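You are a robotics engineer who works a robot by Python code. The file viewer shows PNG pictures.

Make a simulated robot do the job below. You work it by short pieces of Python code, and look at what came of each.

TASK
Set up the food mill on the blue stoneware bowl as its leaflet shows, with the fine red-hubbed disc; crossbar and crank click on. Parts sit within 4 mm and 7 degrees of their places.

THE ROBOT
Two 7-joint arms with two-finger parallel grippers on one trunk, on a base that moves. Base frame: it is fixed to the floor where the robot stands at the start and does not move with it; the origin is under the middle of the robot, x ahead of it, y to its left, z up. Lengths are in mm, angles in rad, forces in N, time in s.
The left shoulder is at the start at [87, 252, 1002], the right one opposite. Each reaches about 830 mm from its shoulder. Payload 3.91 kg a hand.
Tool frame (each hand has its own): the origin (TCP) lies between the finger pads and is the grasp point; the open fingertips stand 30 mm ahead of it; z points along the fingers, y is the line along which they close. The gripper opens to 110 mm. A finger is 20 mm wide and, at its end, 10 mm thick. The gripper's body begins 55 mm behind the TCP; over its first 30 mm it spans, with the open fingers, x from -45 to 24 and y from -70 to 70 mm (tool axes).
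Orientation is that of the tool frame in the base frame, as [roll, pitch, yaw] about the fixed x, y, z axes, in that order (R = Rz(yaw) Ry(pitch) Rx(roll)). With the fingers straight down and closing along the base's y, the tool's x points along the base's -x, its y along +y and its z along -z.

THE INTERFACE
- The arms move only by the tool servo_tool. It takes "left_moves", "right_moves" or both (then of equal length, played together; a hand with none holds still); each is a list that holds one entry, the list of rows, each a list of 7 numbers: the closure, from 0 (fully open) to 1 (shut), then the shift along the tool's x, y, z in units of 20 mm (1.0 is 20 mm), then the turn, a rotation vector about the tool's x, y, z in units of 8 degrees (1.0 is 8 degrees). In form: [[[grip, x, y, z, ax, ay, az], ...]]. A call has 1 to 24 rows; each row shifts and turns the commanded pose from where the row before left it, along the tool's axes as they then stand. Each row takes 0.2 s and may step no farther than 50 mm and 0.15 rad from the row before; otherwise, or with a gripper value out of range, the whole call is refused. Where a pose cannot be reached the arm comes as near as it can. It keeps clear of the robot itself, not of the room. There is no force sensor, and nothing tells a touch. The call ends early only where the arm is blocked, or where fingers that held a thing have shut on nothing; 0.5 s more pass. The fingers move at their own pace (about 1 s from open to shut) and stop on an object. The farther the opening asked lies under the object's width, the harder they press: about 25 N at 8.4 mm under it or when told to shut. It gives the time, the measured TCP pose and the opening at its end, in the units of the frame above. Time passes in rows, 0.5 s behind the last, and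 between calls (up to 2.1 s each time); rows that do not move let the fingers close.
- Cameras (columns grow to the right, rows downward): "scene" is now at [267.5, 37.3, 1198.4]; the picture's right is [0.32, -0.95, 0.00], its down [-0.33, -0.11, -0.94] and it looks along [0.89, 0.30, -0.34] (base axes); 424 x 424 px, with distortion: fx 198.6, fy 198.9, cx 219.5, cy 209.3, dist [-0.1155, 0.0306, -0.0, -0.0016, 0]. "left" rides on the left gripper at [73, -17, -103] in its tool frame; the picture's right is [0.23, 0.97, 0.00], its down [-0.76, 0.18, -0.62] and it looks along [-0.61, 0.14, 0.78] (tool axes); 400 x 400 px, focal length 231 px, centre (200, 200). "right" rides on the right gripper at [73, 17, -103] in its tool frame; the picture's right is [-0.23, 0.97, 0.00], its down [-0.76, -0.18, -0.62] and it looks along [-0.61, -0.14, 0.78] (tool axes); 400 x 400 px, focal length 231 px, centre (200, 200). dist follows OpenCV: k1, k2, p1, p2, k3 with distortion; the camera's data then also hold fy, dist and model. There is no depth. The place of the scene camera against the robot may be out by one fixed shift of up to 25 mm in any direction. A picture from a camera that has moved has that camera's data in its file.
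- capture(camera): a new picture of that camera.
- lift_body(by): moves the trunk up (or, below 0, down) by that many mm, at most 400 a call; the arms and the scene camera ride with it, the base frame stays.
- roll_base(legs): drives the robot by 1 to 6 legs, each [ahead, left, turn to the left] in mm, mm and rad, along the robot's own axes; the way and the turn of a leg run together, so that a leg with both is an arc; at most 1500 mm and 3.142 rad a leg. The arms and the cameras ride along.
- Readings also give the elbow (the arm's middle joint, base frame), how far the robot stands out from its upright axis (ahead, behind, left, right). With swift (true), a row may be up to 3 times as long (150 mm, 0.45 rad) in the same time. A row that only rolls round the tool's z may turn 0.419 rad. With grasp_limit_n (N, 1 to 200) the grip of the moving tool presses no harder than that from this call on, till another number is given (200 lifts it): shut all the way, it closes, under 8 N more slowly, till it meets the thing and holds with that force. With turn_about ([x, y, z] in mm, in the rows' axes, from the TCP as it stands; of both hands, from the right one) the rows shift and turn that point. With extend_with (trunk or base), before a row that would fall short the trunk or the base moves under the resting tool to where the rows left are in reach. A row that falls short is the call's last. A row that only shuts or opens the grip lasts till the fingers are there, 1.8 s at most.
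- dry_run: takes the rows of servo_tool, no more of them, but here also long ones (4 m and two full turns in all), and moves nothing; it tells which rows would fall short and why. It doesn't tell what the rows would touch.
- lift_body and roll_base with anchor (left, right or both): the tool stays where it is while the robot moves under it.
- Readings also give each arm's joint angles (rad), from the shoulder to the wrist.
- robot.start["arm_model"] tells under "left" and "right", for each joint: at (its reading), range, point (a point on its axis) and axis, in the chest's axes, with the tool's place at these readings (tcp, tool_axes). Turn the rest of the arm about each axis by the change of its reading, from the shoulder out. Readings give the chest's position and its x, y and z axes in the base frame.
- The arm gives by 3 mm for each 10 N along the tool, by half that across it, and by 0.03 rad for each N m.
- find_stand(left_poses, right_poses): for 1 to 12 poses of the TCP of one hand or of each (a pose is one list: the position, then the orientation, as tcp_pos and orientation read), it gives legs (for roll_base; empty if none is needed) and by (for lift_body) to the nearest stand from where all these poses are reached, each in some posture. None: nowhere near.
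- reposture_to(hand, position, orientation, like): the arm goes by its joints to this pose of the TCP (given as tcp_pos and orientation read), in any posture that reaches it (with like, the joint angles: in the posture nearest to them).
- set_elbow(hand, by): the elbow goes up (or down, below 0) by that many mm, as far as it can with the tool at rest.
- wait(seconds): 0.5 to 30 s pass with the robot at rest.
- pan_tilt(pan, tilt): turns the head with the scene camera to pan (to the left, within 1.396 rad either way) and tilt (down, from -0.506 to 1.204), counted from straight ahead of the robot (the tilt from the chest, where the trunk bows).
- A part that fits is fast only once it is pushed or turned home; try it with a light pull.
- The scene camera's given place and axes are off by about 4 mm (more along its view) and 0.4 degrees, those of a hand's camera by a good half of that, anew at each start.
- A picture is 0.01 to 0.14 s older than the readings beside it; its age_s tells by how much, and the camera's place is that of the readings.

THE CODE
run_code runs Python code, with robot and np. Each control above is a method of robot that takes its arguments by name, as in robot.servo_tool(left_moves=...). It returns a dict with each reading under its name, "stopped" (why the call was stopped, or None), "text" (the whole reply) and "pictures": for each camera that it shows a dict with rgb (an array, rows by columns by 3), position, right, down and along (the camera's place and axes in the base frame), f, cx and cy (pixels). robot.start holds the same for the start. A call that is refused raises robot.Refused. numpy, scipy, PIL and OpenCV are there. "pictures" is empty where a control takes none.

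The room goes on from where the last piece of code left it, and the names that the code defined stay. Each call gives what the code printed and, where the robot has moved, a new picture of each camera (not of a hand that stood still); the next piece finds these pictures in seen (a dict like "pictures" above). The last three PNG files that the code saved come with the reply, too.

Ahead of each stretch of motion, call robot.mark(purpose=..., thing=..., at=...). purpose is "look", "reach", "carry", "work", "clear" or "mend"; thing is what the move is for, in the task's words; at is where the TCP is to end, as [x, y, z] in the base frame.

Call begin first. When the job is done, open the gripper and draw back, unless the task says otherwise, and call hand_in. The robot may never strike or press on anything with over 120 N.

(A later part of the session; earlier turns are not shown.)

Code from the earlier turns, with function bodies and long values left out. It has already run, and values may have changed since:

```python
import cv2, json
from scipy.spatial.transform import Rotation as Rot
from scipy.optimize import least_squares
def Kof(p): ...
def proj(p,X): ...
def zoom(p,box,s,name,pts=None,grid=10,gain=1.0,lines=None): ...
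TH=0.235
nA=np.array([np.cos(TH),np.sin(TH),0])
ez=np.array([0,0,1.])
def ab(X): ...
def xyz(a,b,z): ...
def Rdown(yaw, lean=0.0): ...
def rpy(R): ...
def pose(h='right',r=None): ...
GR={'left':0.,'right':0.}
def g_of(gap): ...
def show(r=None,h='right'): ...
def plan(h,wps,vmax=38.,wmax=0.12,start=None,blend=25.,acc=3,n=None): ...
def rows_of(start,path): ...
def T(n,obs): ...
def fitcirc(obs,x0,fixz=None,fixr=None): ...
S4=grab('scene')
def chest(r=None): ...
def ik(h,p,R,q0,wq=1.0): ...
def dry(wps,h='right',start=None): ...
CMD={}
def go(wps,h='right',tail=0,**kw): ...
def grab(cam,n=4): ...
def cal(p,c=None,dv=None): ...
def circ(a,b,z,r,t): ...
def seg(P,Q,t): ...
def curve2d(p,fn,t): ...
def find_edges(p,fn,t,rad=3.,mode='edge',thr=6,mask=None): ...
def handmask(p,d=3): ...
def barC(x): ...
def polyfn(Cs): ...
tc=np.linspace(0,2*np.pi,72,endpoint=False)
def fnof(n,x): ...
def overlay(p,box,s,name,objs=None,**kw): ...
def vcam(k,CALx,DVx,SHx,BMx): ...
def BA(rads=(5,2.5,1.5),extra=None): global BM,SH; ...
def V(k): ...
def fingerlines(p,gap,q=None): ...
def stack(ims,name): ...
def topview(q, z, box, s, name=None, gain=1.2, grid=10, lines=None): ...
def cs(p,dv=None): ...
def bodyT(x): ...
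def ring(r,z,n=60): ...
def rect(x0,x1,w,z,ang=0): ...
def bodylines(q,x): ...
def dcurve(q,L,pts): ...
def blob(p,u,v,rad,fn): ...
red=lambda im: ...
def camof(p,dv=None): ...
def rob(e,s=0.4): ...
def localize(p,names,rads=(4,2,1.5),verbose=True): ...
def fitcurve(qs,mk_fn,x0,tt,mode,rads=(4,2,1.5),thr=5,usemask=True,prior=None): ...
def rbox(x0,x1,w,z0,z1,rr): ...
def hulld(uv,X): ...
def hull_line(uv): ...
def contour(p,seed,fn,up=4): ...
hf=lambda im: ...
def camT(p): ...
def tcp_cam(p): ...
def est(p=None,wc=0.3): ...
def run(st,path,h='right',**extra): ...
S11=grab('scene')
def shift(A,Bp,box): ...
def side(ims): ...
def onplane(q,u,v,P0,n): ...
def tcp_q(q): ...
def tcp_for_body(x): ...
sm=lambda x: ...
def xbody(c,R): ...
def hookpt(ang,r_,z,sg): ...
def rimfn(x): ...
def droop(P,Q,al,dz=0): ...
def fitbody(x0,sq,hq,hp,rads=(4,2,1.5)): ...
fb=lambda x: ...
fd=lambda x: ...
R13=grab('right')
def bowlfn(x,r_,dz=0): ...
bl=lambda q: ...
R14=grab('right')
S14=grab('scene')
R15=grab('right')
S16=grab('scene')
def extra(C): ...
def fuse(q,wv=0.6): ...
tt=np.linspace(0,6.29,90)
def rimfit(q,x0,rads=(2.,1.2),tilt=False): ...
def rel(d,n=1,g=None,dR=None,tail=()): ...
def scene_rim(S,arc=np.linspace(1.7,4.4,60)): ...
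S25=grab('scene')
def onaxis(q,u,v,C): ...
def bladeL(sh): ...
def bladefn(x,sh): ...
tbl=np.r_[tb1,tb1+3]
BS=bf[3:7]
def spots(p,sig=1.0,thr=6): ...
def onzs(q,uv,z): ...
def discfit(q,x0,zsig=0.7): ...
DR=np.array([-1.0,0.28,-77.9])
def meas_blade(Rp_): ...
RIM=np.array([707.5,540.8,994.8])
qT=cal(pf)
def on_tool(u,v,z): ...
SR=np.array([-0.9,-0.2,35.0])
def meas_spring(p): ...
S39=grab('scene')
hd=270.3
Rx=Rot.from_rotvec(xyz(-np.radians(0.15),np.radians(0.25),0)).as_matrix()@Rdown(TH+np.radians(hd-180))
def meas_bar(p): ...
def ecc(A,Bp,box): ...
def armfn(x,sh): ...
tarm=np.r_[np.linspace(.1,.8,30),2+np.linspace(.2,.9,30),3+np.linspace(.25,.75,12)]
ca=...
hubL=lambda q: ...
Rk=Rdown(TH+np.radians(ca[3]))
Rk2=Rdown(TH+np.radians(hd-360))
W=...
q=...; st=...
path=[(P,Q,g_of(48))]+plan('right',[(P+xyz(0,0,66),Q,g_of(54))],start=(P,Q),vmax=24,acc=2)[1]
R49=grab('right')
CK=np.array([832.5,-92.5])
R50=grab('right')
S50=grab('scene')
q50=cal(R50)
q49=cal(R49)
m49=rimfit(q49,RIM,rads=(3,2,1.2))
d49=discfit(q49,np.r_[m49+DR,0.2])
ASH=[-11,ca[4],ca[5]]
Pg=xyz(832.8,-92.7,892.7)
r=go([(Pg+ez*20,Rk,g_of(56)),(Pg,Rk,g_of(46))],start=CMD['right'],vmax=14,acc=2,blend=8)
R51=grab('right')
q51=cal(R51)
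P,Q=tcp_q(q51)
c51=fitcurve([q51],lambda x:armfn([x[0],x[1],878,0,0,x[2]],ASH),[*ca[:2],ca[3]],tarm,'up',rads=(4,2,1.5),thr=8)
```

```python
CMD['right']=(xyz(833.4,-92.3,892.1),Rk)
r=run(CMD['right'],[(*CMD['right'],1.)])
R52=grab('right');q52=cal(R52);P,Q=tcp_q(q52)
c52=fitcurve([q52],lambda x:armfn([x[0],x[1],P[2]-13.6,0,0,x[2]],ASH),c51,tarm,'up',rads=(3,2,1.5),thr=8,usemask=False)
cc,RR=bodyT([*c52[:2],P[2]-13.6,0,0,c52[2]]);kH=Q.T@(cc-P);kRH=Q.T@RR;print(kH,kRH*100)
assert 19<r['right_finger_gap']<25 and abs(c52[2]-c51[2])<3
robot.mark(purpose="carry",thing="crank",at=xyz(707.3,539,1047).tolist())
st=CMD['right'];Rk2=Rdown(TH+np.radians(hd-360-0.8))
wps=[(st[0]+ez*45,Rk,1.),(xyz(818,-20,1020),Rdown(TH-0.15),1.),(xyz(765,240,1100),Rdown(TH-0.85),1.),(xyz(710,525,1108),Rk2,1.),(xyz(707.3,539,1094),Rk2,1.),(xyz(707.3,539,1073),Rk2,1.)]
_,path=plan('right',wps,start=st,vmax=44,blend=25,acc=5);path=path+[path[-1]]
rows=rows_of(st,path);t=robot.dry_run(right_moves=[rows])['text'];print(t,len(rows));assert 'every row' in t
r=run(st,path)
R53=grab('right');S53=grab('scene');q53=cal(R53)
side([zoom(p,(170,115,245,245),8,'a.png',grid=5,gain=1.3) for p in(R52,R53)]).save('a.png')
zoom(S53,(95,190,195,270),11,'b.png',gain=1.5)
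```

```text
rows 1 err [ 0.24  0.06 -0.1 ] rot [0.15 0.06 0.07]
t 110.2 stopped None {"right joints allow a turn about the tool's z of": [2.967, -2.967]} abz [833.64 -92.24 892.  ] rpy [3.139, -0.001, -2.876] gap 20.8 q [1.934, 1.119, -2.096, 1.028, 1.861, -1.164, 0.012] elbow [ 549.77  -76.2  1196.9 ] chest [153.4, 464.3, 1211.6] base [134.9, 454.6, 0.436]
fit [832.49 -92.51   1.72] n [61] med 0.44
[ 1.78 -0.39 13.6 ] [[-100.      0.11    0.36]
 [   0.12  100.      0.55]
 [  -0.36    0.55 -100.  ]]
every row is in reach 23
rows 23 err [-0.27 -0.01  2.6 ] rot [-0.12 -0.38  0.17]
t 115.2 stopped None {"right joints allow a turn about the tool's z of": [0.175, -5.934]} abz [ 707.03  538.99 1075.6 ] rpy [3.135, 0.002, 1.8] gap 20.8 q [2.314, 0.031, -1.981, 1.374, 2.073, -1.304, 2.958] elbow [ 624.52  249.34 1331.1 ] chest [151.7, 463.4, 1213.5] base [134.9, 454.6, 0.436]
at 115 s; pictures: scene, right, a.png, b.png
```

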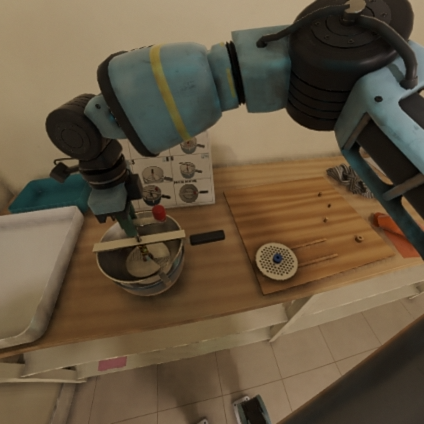

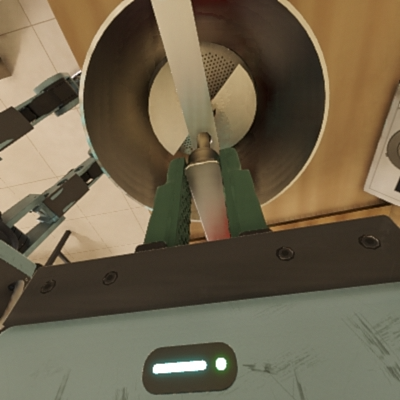

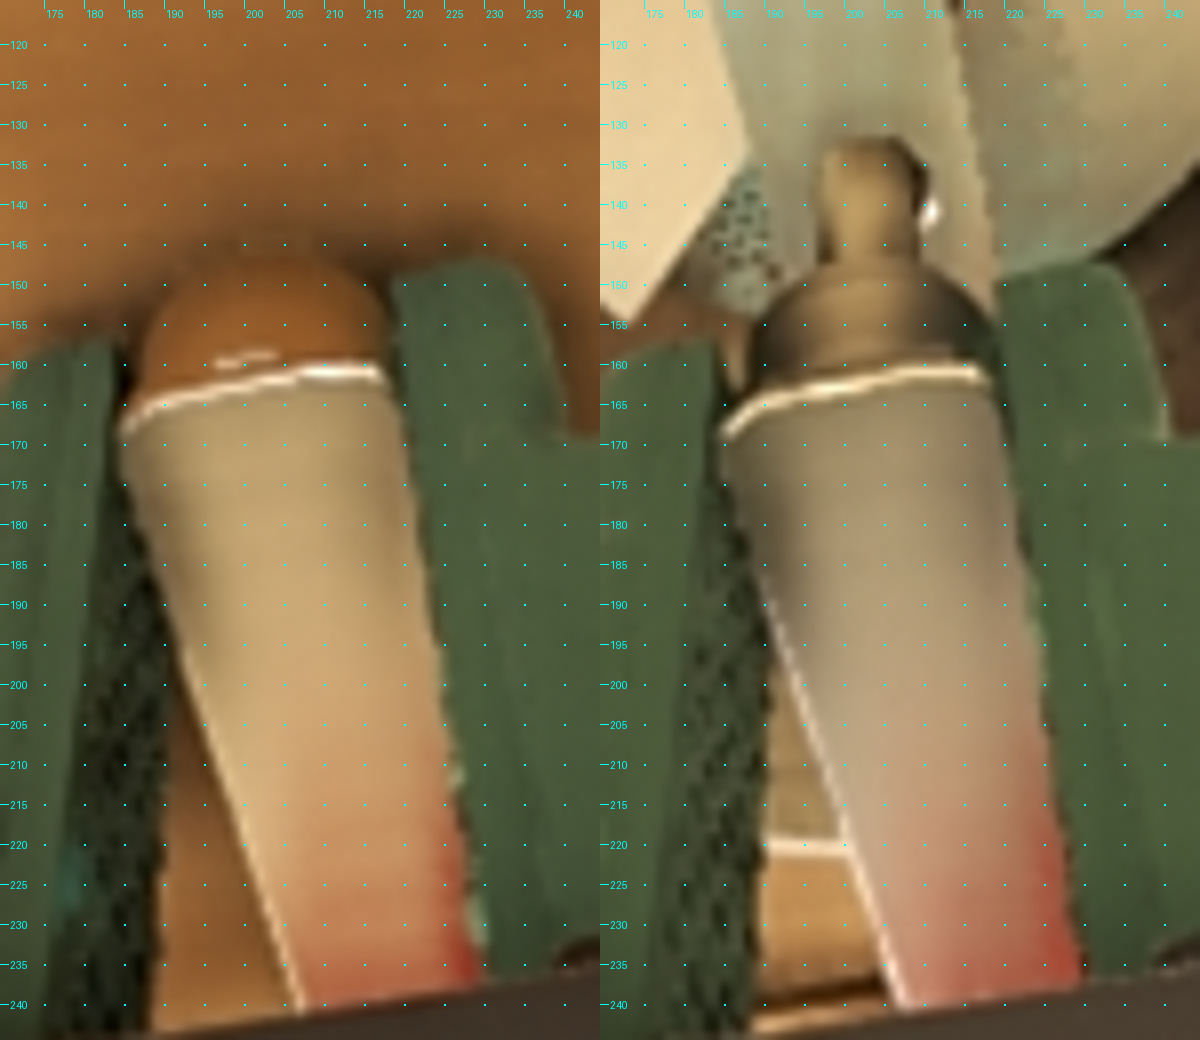

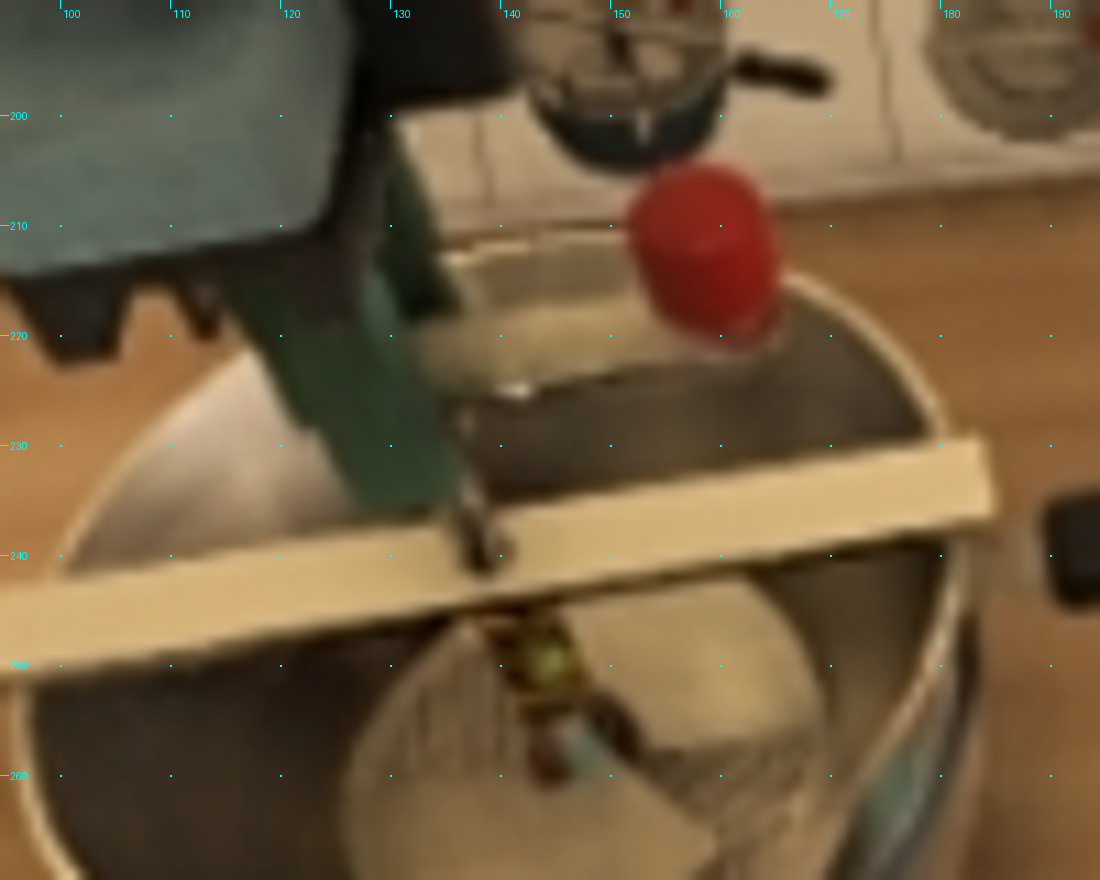

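```python
ne=on_tool(203.4,147.4,32.9);dv_=(ne-qT['position'])*[1,1,0];kB=ne+10.64*dv_/np.linalg.norm(dv_);print(kB,kH+kRH@[0.3,0,-19.3])
SR=np.array([-0.75,-0.3,35.0]);RIM=np.array([708.2,540.8,994.5])
def meas_crank(p):
    q=cal(p);m=rimfit(q,RIM,rads=(4,2,1.2));P,Q=tcp_q(q)
    e=m+SR-ab(P+Q@kB);print('shaft top - socket mouth',e,'crank',xbody(P+Q@kH,Q@kRH),'slip',shift(R53,p,(188,156,216,168)));return e,q,m
e,q,m=meas_crank(R53)
im1=zoom(R53,(180,120,230,175),12,'a.png',grid=5,gain=1.3,lines=[proj(q,circ(*(m+SR)[:2],m[2]+z,4.9,tt)) for z in(6.9,22)])
assert np.hypot(*e[:2])<3.5
r=rel((e[0],e[1],e[2]+3.0),n=3,dR=np.radians([0.1,0.3,0]))
R54=grab('right');e,q,m=meas_crank(R54)
side([im1,zoom(R54,(180,120,230,175),12,'a.png',grid=5,gain=1.3,lines=[proj(q,circ(*(m+SR)[:2],m[2]+z,4.9,tt)) for z in(6.9,)])]).save('a.png')
```

```text
[ 1.41  0.32 32.9 ] [ 1.41 -0.5  32.9 ]
rim [706.94 538.51 993.7 ] 166 0.08
shaft top - socket mouth [ -0.33  -2.34 -12.78] crank [ 705.68  540.94 1060.76   -0.25   -0.05  269.88] slip (array([0., 0.]), 0.999)
rows 3 err [-0.19  0.02  1.68] rot [-0.1   0.02  0.17]
t 116.3 stopped None {"right joints allow a turn about the tool's z of": [0.175, -5.934]} abz [ 706.79  536.68 1064.9 ] rpy [-3.136, 0.0, 1.8] gap 20.8 q [2.297, 0.038, -1.986, 1.386, 2.065, -1.288, 2.962] elbow [ 627.48  244.93 1325.3 ] chest [151.9, 463.4, 1213.5] base [134.9, 454.6, 0.436]
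rim [706.86 539.57 994.87] 160 0.08
shaft top - socket mouth [ 0.07  0.29 -2.37] crank [ 705.41  539.31 1051.55   -0.07    0.55  269.79] slip (array([0., 0.]), 0.971)
at 116 s; pictures: scene, right, a.png
```

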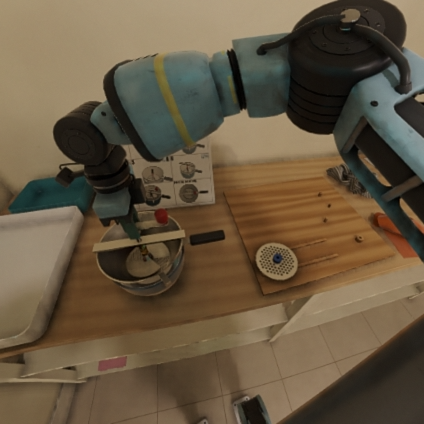

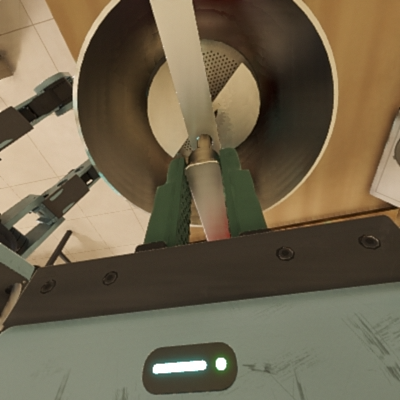

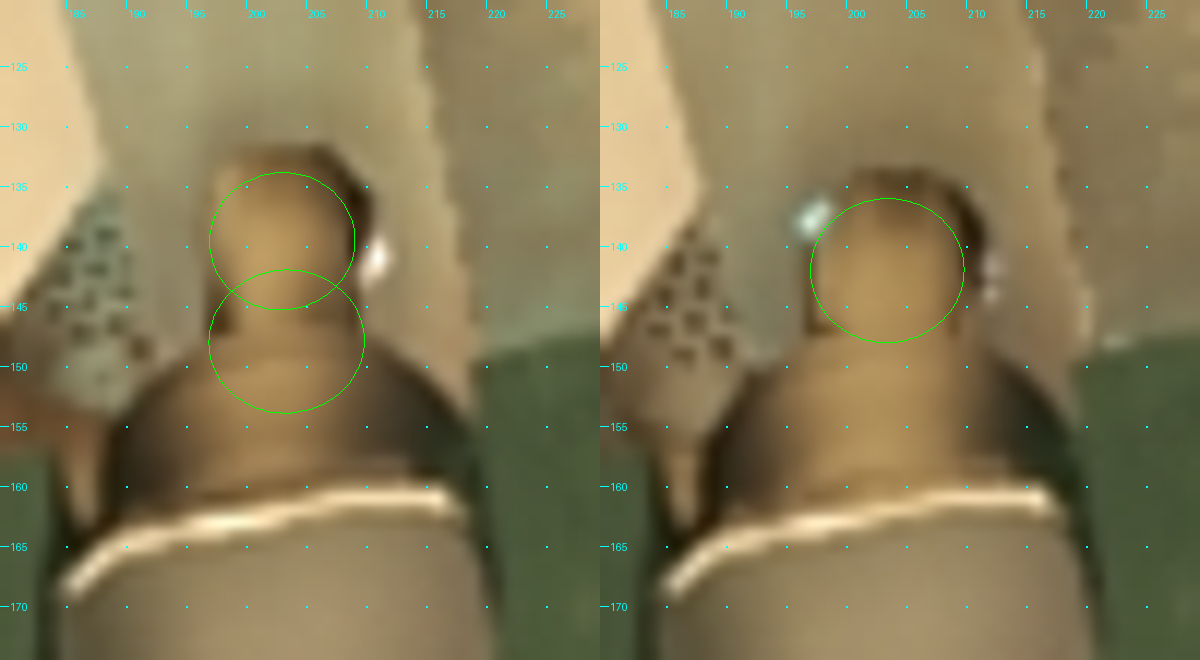

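```python
robot.mark(purpose="work",thing="crank",at=xyz(706.8,537,1047).tolist())
r=rel((0.1,0.1,-17.5),n=5)
R55=grab('right');S55=grab('scene');e,q,m=meas_crank(R55);scene_rim(S55,np.linspace(2.0,4.4,60))
side([zoom(R55,(170,115,245,215),8,'a.png',grid=5,gain=1.3),zoom(S55,(115,195,185,270),10,'b.png',gain=1.5)]).save('a.png')
```

```text
rows 5 err [-0.96 -0.33  1.48] rot [ 0.02 -0.1   0.17]
t 117.8 stopped None {"right joints allow a turn about the tool's z of": [0.175, -5.934]} abz [ 706.11  536.43 1047.2 ] rpy [-3.138, -0.002, 1.8] gap 20.8 q [2.271, 0.035, -2.0, 1.393, 2.039, -1.262, 2.974] elbow [ 629.55  248.44 1318.3 ] chest [151.7, 463.3, 1213.6] base [134.9, 454.6, 0.436]
rim [706.29 539.7  994.38] 155 0.07
shaft top - socket mouth [ 0.27 -0.26 14.22] crank [ 704.59  540.   1034.45   -0.12    0.4   269.8 ] slip (array([-0.12,  0.  ]), 0.923)
fit [708.77 539.66] n [55] med 0.05
at 118 s; pictures: scene, right, b.png, a.png
```

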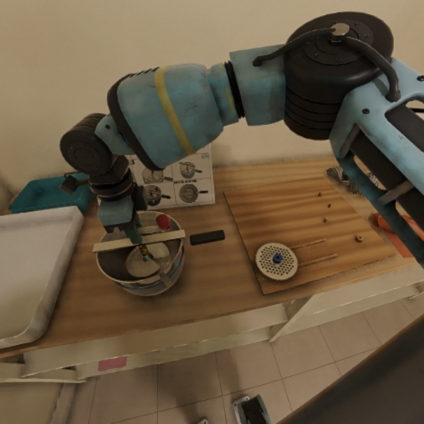

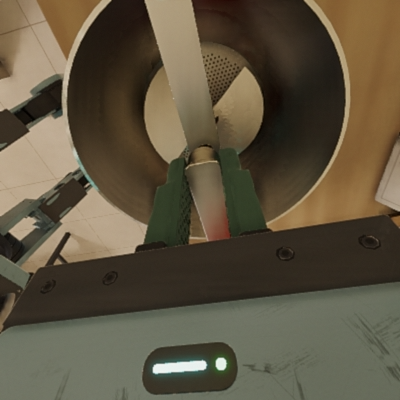

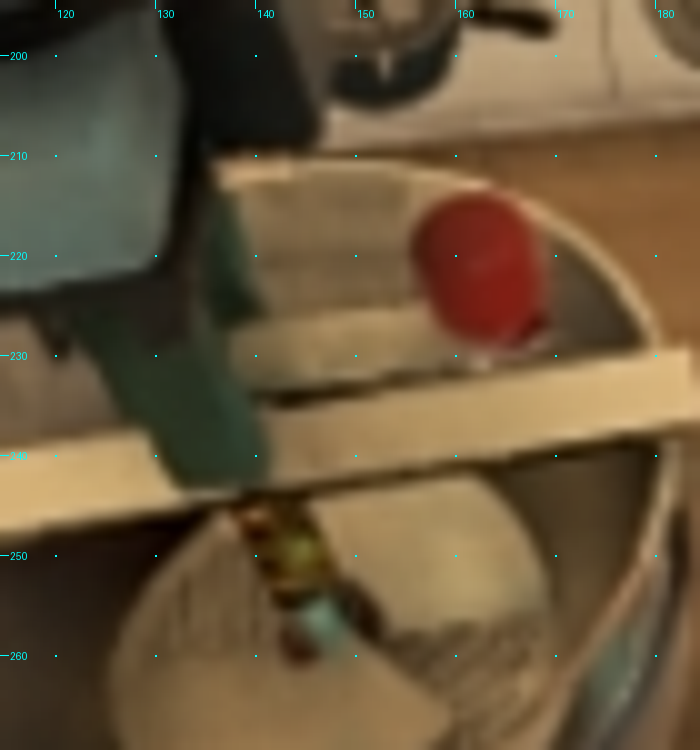

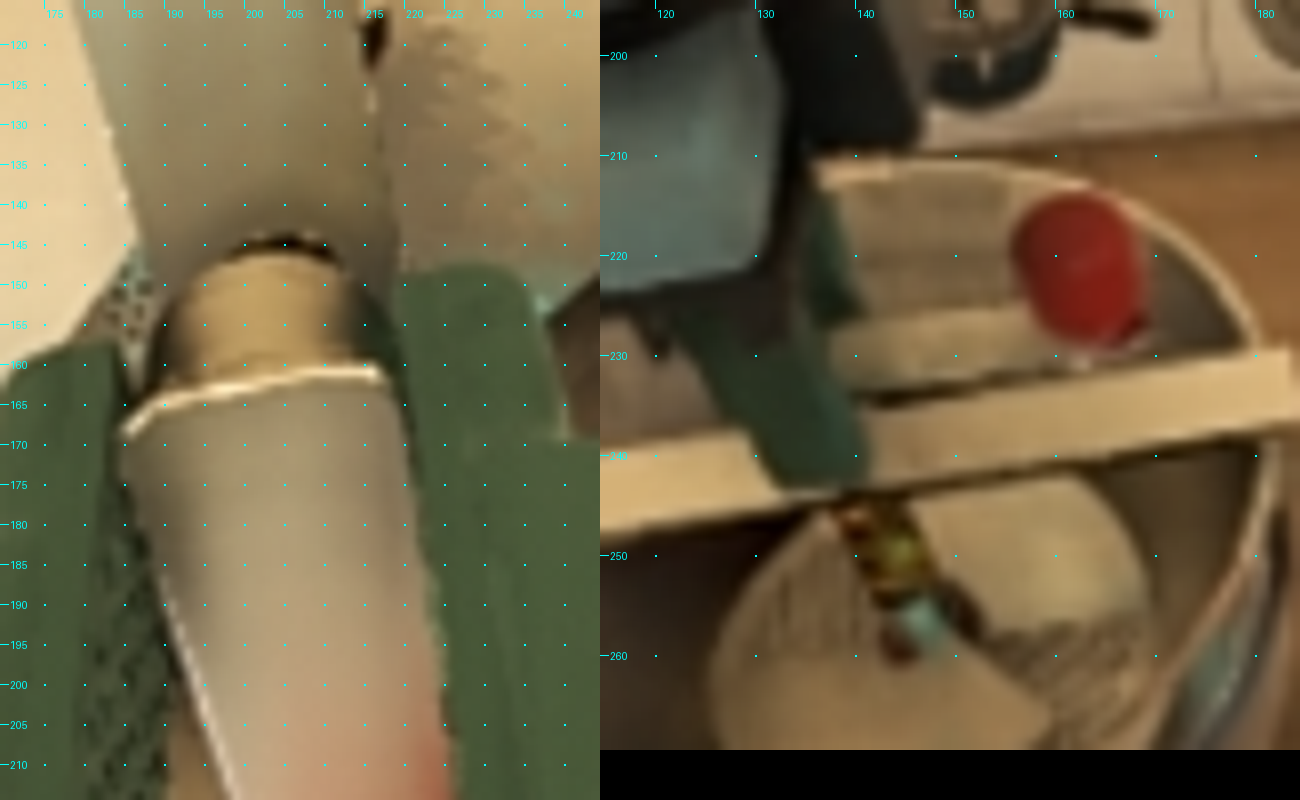

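```python
def blade_rel(q,m):
    mk=np.zeros((400,400),np.uint8);cv2.fillPoly(mk,[proj(q,barC([m[0],m[1],m[2]+6.9,0.5,190,28])).astype(np.int32)],1)
    x=np.array([*(m+[-1,-.2,-61]),88.4]);x0=x.copy();fn=lambda x:bladefn([*x[:3],0,0,x[3]],BS)
    for rad in(3,1.5):
        t,X=find_edges(q,fn(x),tbl,rad,'up',thr=8,mask=(mk>0)|handmask(q))
        def e(x): u,nn=curve2d(q,fn(x),t);return ((X-u)*nn).sum(1)
        x=least_squares(lambda x:np.r_[rob(e(x)),(x-x0)/[1.5,1.5,6,5]],x).x
    P,Q=tcp_q(q);print('blade-rim',x[:3]-m,'yaw',x[3].round(1),'in tool',Q.T@(xyz(*x[:3])-P),len(t))
blade_rel(q,m)
r=rel((0,0,-7),n=3)
R56=grab('right');e,q,m=meas_crank(R56);blade_rel(q,m)
side([zoom(p,(130,40,280,200),4.4,'a.png',grid=10,gain=1.3) for p in(R55,R56)]).save('a.png')
```

```text
blade-rim [ -0.75   0.48 -61.04] yaw 88.5 in tool [  1.81   0.71 114.72] 55
rows 3 err [-0.7   0.33  7.18] rot [ 0.07 -0.34  0.22]
t 118.6 stopped None {"right joints allow a turn about the tool's z of": [0.175, -5.934]} abz [ 706.37  537.09 1045.9 ] rpy [3.141, -0.003, 1.801] gap 20.8 q [2.285, 0.03, -2.019, 1.393, 2.058, -1.244, 2.967] elbow [ 628.87  250.76 1322.4 ] chest [151.3, 463.1, 1213.0] base [134.9, 454.6, 0.436]
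rim [705.75 539.97 993.8 ] 154 0.07
shaft top - socket mouth [ 0.06 -0.53 15.2 ] crank [ 704.21  540.46 1032.9     0.13    0.27  269.71] slip (array([ 0.  , -0.12]), 0.905)
blade-rim [ -1.06   0.52 -61.2 ] yaw 88.3 in tool [  1.22   0.   113.89] 55
at 119 s; pictures: scene, a.png
```

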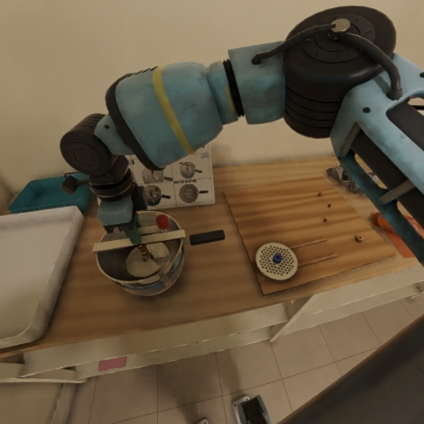

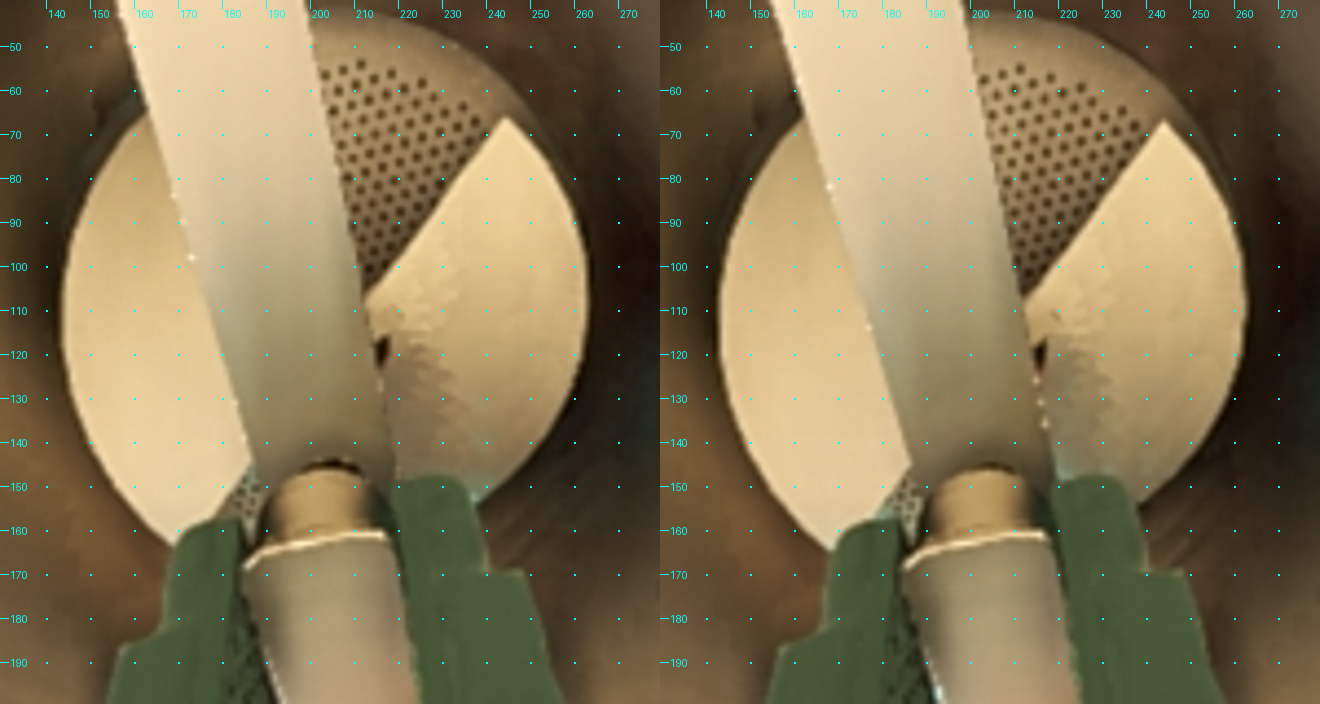

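```python
r=rel((0,0,9.8),n=4)
R57=grab('right');S57=grab('scene');e,q,m=meas_crank(R57);blade_rel(q,m);scene_rim(S57,np.linspace(2.0,4.4,60))
d57=discfit(q,np.r_[m+DR,0.2]);print(d57[:3]-m)
side([zoom(p,(130,40,280,200),4.4,'a.png',grid=10,gain=1.3) for p in(R56,R57)]).save('a.png')
```

```text
rows 4 err [-1.11 -0.5  -0.72] rot [-0.1  -0.04  0.28]
t 119.7 stopped None {"right joints allow a turn about the tool's z of": [0.175, -5.934]} abz [ 705.97  536.26 1047.8 ] rpy [-3.137, 0.0, 1.802] gap 20.8 q [2.288, 0.031, -2.014, 1.396, 2.061, -1.253, 2.967] elbow [ 629.1  250.4 1319.9] chest [153.2, 462.6, 1212.7] base [134.9, 454.6, 0.436]
rim [705.28 536.97 995.74] 159 0.07
shaft top - socket mouth [-0.13 -0.37 13.81] crank [ 704.02  537.44 1036.22   -0.31    0.52  269.79] slip (array([-0.12,  0.  ]), 0.948)
blade-rim [ -1.18  -0.19 -59.67] yaw 88.6 in tool [  1.29   0.04 113.76] 56
fit [707.63 539.38] n [56] med 0.08
disc [704.19 536.87 917.63   0.44] 78 0.19
[ -1.09  -0.09 -78.1 ]
at 120 s; pictures: scene, a.png
```

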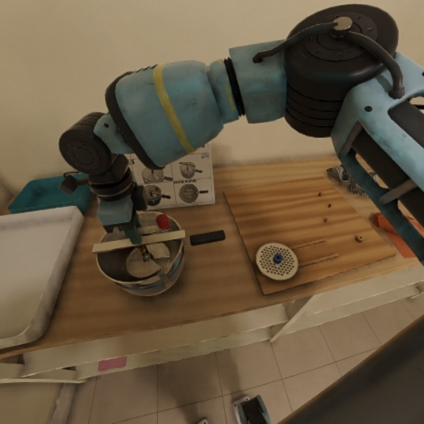

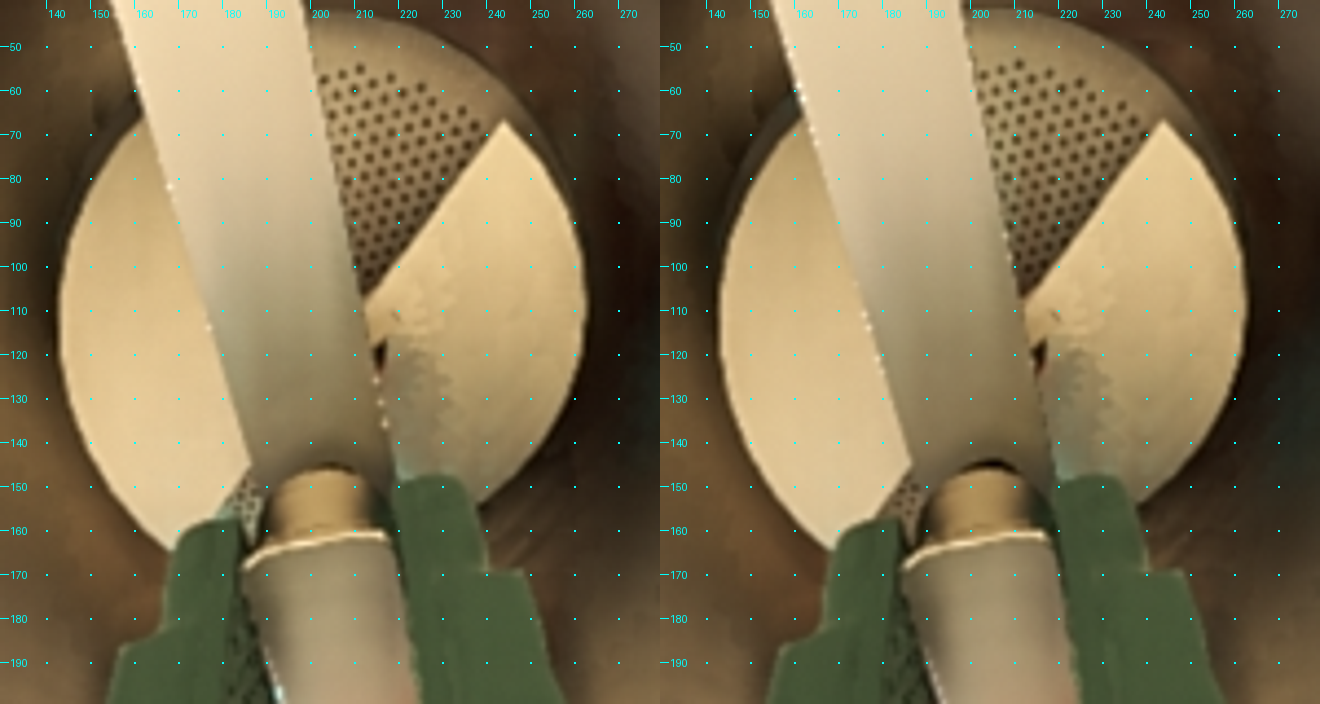

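```python
r=rel((1.0,0,4.5),n=2)
R58=grab('right');S58=grab('scene');e,q,m=meas_crank(R58);blade_rel(q,m)
def scene_all(S):
    s=cs(S,localize(S,['blue'],verbose=False)['dv'])
    a=fitcurve([s],lambda x:polyfn(barC([*x[:4],208.4,22.5])),[707.8,540,1001,0.5],np.r_[np.linspace(.2,.8,12),1+np.linspace(.03,.3,20),1+np.linspace(.62,.97,20),2+np.linspace(.2,.8,12),3+np.linspace(.03,.12,10),3+np.linspace(.72,.97,20)],'up',rads=(1.5,1.2),thr=10)
    b=fitcurve([s],lambda x:(lambda t:circ(*x,97,t)),[707.8,540,994.3],np.r_[np.linspace(1.9,4.45,80),np.linspace(5.1,6.2,30)],'bright',rads=(2,1.2),thr=3)
    c=fitcurve([s],lambda x:(lambda t:circ(*x,948.9,89.4,t)),[708.5,538.7],np.r_[np.linspace(2.4,3.6,36),np.linspace(4.0,4.4,10)],'up',rads=(2,1.2));return s
scene_all(S50);scene_all(S58)
side([zoom(p,(130,40,280,200),4.4,'a.png',grid=10,gain=1.3) for p in(R56,R58)]).save('a.png')
```

```text
rows 2 err [0.31 0.16 0.38] rot [ 0.07 -0.15  0.23]
t 120.6 stopped None {"right joints allow a turn about the tool's z of": [0.175, -5.934]} abz [ 708.39  536.91 1053.4 ] rpy [-3.139, -0.003, 1.801] gap 20.8 q [2.292, 0.035, -2.009, 1.389, 2.063, -1.26, 2.962] elbow [ 626.56  247.1  1323.  ] chest [153.4, 462.8, 1212.8] base [134.9, 454.6, 0.436]
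rim [707.65 543.08 997.2 ] 118 0.41
shaft top - socket mouth [-0.71  4.35 13.22] crank [ 707.    538.73 1038.28    0.      0.64  269.85] slip (array([0.  , 0.25]), 0.917)
blade-rim [ -0.76  -0.71 -59.76] yaw 87.7 in tool [  5.05   0.04 114.45] 57
fit [ 708.66  539.79 1000.65    0.37] n [94] med 0.1
fit [709.26 540.15 993.51] n [110] med 0.07
fit [708.11 538.  ] n [44] med 0.28
fit [ 709.04  540.76 1006.31   -3.64] n [82] med 0.12
fit [712.16 541.05 993.02] n [102] med 0.37
fit [708.11 537.84] n [42] med 0.24
at 121 s; pictures: scene, right, a.png
```

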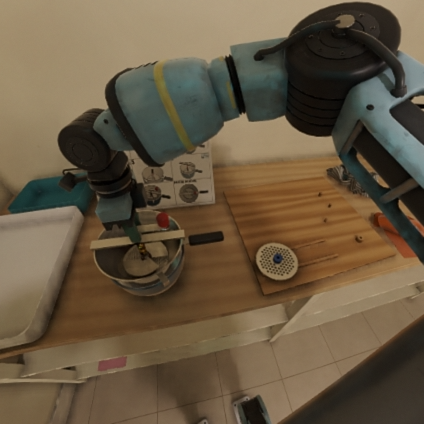

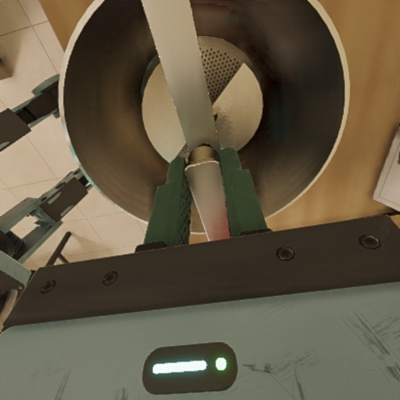

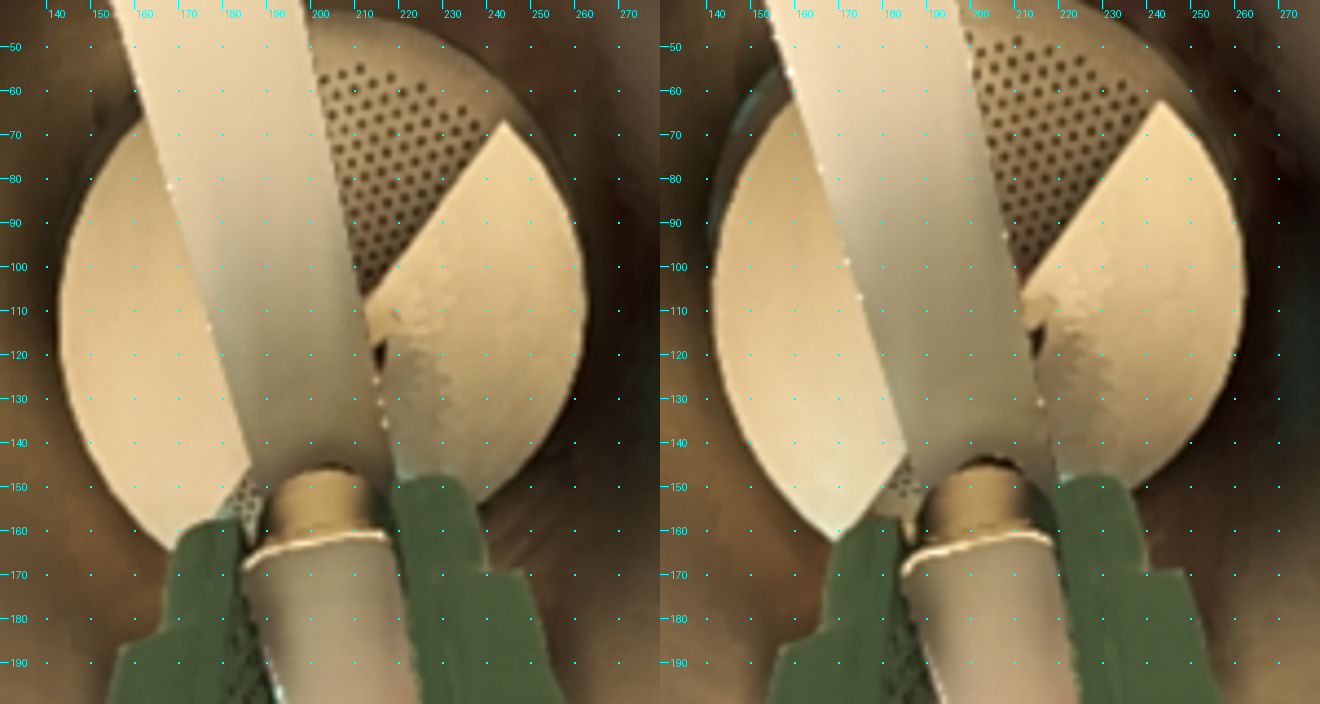

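```python
s58=cs(S58,localize(S58,['blue'],verbose=False)['dv'])
arcR=np.r_[np.linspace(1.9,4.45,80),np.linspace(5.1,5.4,8),np.linspace(5.9,6.2,8)]
x=fitcurve([s58],lambda x:rimfn([*x,0]),[709,540,997,2,0],arcR,'bright',rads=(3,2,1.2),thr=3,prior=[5,5,5,5,1])
c,R=bodyT([*x,270.3]);print('rest-level centre',ab(c+R@[0,0,-44.5]),'far hook',ab(c+R@[-100,0,-55]))
q58=cal(R58)
def rim2(x):
    c,R=bodyT([*x,0]);return lambda t:c+np.stack([95.67*np.cos(t),95.67*np.sin(t),0*t],1)@R.T
for qq in(cal(R57),q58):
    y=fitcurve([qq],rim2,[706,539,996,1,0],np.linspace(0,6.28,144),'dn',rads=(4,2,1.2),thr=8);print(ab(tcp_q(qq)[0]))
```

```text
fit [710.47 541.31 998.13   3.75   0.03] n [93] med 0.08
rest-level centre [710.44 544.22 953.73] far hook [709.91 644.69 949.79]
fit [705.3  536.96 995.64   0.01   0.02] n [93] med 0.07
[ 704.45  535.69 1049.83]
fit [708.3  539.56 997.58   3.35   0.74] n [94] med 0.08
[ 707.47  536.9  1051.87]
at 121 s; pictures: none, as the robot has not moved
```

```python
P,Q=CMD['right'];pv=P+Q@[1.5,0,22];path=[]
for an,d in((-2.8,(-0.3,-0.4,-1.2)),(-4.3,(-0.6,-0.8,-5.0)),(-4.3,(-0.6,-0.8,-7.2))):
    Qn=Rot.from_rotvec(nA*np.radians(an)).as_matrix()@Q;path.append((pv+xyz(*d)-Qn@[1.5,0,22],Qn,1.))
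t=robot.dry_run(right_moves=[rows_of((P,Q),path)])['text'];print(t);assert 'every row' in t
r=run((P,Q),path)
R59=grab('right');S59=grab('scene');s59=scene_all(S59)
x=fitcurve([s59],lambda x:rimfn([*x,0]),[709,540,995,0,0],arcR,'bright',rads=(3,2,1.2),thr=3,prior=[5,5,5,5,1])
q=cal(R59);y=fitcurve([q],rim2,[707,539,995,0,0],np.linspace(0,6.28,144),'dn',rads=(4,2,1.2),thr=8)
e,q,m=meas_crank(R59);blade_rel(q,m)
```

```text
every row is in reach
rows 3 err [-0.55  0.48  0.32] rot [ 0.25 -0.36  0.02]
t 122.1 stopped None {"right joints allow a turn about the tool's z of": [0.175, -5.934]} abz [ 706.92  538.09 1046.2 ] rpy [3.14, 0.069, 1.797] gap 20.8 q [2.285, -0.016, -2.025, 1.339, 2.065, -1.318, 2.964] elbow [ 625.36  262.71 1318.7 ] chest [153.1, 462.8, 1212.9] base [134.9, 454.6, 0.436]
fit [ 709.77  540.56 1000.01    1.99] n [94] med 0.09
fit [709.65 540.28 993.27] n [102] med 0.08
fit [708.19 537.84] n [41] med 0.21
fit [709.74 540.34 993.25   0.33  -0.14] n [91] med 0.08
fit [708.09 538.26 993.85  -0.01  -0.08] n [90] med 0.06
rim [708.15 538.25 993.96] 157 0.17
shaft top - socket mouth [-0.12  1.12 14.77] crank [ 706.77  538.52 1033.41   -4.1     0.19  269.59] slip (array([-0.38,  0.25]), 0.893)
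blade-rim [ -0.36  -1.19 -60.88] yaw 89.0 in tool [  7.15   0.36 113.81] 59
at 122 s; pictures: scene, right
```

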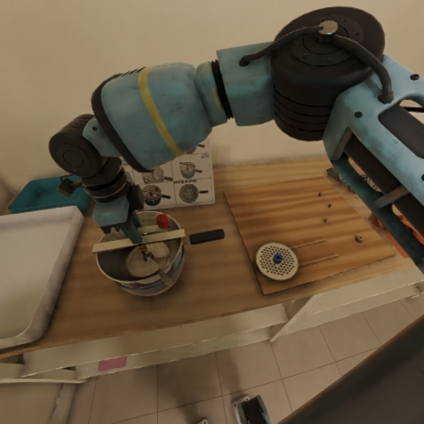

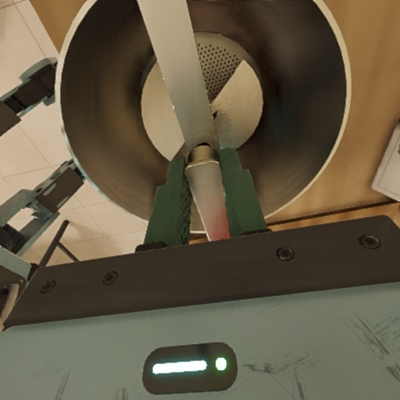

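```python
def bowl_fit(S,full=False):
    s=cs(S,localize(S,['blue'],verbose=False)['dv']);arc=tc if full else np.r_[np.linspace(2.55,3.6,40),np.linspace(3.95,4.4,20)]
    a=fitcurve([s],lambda x:(lambda t:circ(*x,948.9,89.4,t)),[707,525.4 if S is S11 else 538.4],arc,'up',rads=(2,1.2))
    b=fitcurve([s],lambda x:(lambda t:circ(*x,949.5,91.8,t)),[707,525.4 if S is S11 else 538.4],arc,'dark',rads=(2,1.2),thr=2);return s,a,b
import io,contextlib
def quiet(f,*a,**k):
    with contextlib.redirect_stdout(io.StringIO()): return f(*a,**k)
print('S11 full',quiet(bowl_fit,S11,True)[1:])
for n,S in(('S11',S11),('S14',S14),('S16',S16),('S25',S25),('S39',S39),('S50',S50),('S59',S59)):
    s,a,b=quiet(bowl_fit,S)
    mm=quiet(fitcurve,[s],lambda x:(lambda t:circ(*x,994.0,97,t)),[708.5,540],arcR,'bright',rads=(2,1.2),thr=3) if n not in('S11','S14') else None
    print(n,a,b,'mill',mm)
for n,p in(('R13',R13),('R14',R14),('R15',R15)):
    q=cal(p);print(n,ab(q['position']))
zoom(S59,(90,225,195,302),12,'a.png',grid=5,gain=1.7,lines=[proj(s59,circ(709.7,540.3,949.5,91.8,np.linspace(2.3,4.8,40)))])
```

```text
S11 full (array([705.3 , 525.25]), array([705.41, 525.06]))
S11 [704.86 525.43] [704.72 525.07] mill None
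S14 [707.74 538.83] [707.57 538.58] mill None
S16 [708.56 538.66] [708.36 538.41] mill [708.18 540.11]
S25 [707.9  538.67] [708.03 538.36] mill [708.33 540.26]
S39 [707.92 538.49] [708.05 538.28] mill [708.22 539.97]
S50 [707.77 538.92] [707.88 538.63] mill [709.02 539.98]
S59 [708.07 538.68] [708.16 538.4 ] mill [709.25 540.05]
R13 [ 695.97  257.71 1002.42]
R14 [ 697.42  273.6  1005.8 ]
R15 [696.54 271.68 955.38]
at 122 s; pictures: a.png
```

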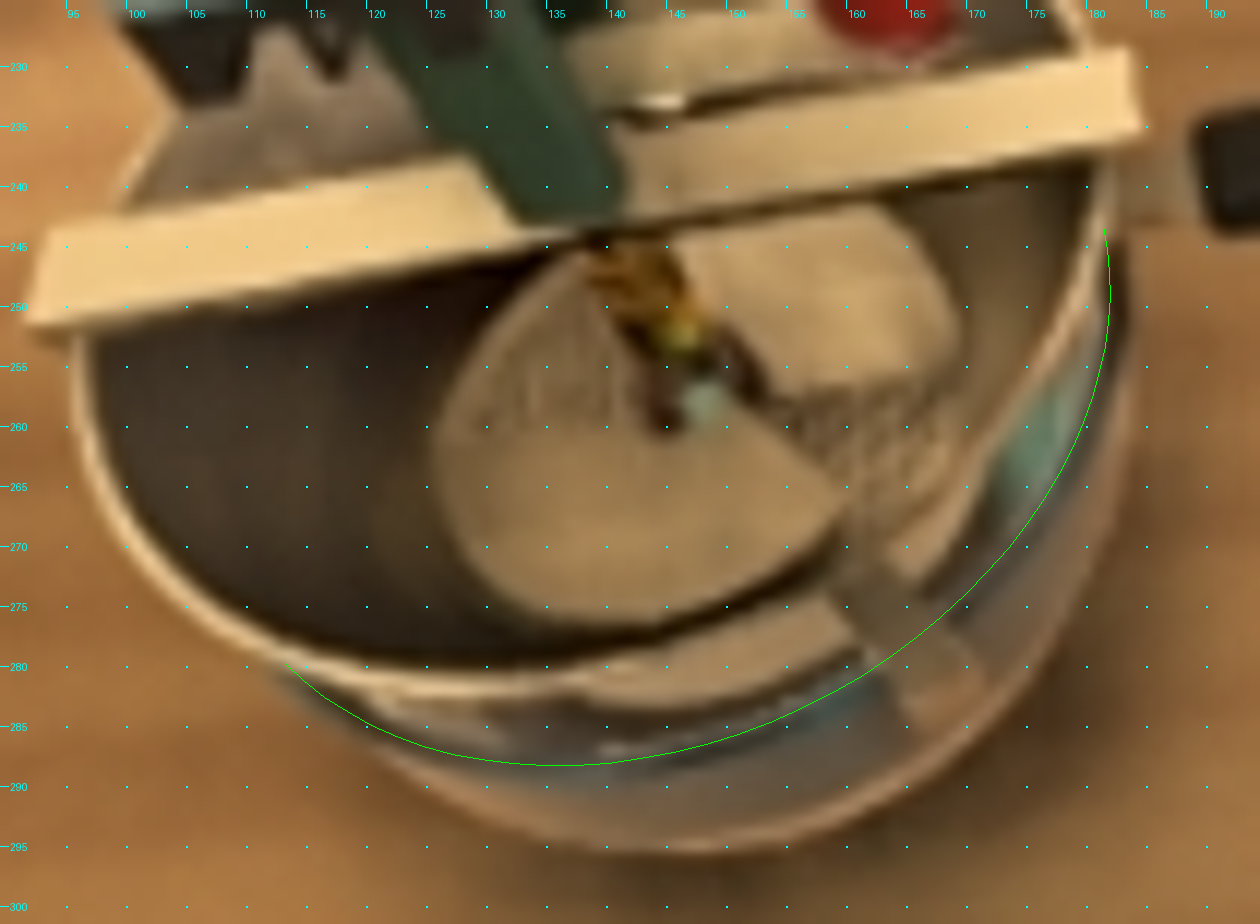

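```python
robot.mark(purpose="clear",thing="crank",at=xyz(705,510,1200).tolist())
P,Q=CMD['right'];GR['right']=g_of(55)
path=[(P,Q,g_of(55))]+plan('right',[(P+xyz(0,0,80),Rdown(TH-1.52),g_of(85)),(xyz(705,510,1200),Rdown(TH-1.3),0.)],start=(P,Q),vmax=28,acc=3)[1]
t=robot.dry_run(right_moves=[rows_of((P,Q),path)])['text'];print(t);assert 'every row' in t
r=run((P,Q),path)
R60=grab('right');S60=grab('scene');s60=scene_all(S60);q60=cal(R60)
print(quiet(bowl_fit,S60)[1:],quiet(fitcurve,[s60],lambda x:(lambda t:circ(*x,994.0,97,t)),[708.5,540],arcR,'bright',rads=(2,1.2),thr=3))
m=rimfit(q60,RIM,rads=(4,2,1.2));blade_rel(q60,m)
k60=fitcurve([s60],lambda x:armfn([x[0],x[1],1033.3,0,0,x[2]],ASH),[708.7,539.7,270],tarm,'up',rads=(2,1.2),thr=8)
zoom(S60,(80,195,235,305),8,'a.png',gain=1.5,grid=0)
zoom(R60,(90,0,300,170),5.5,'b.png',gain=1.2,grid=0)
stack([zoom(S,(0,110,424,310),3,'c.png',gain=1.4,grid=0) for S in(S4,S60)],'c.png')
```

```text
every row is in reach
rows 9 err [-1.19 -0.37  3.1 ] rot [-0.14 -0.13  0.14]
t 124.7 stopped None {"right joints allow a turn about the tool's z of": [0.698, -5.76]} abz [ 703.81  509.63 1203.1 ] rpy [3.14, 0.003, 2.079] gap 110.1 q [2.477, 0.113, -1.834, 1.323, 2.169, -1.552, 2.621] elbow [ 603.65  218.86 1382.  ] chest [153.0, 462.5, 1212.7] base [134.9, 454.6, 0.436]
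fit [ 709.09  540.09 1000.78    2.05] n [94] med 0.08
fit [709.88 540.49 993.18] n [110] med 0.06
fit [708.15 538.  ] n [39] med 0.25
(array([708.02, 538.65]), array([708.2 , 538.39])) [709.48 540.23]
rim [707.35 540.31 992.91] 191 0.18
blade-rim [ -0.52  -1.09 -59.42] yaw 88.9 in tool [ 25.58  10.52 269.23] 68
fit [708.26 539.38 270.67] n [71] med 0.07
at 125 s; pictures: scene, right, a.png, b.png, c.png
```

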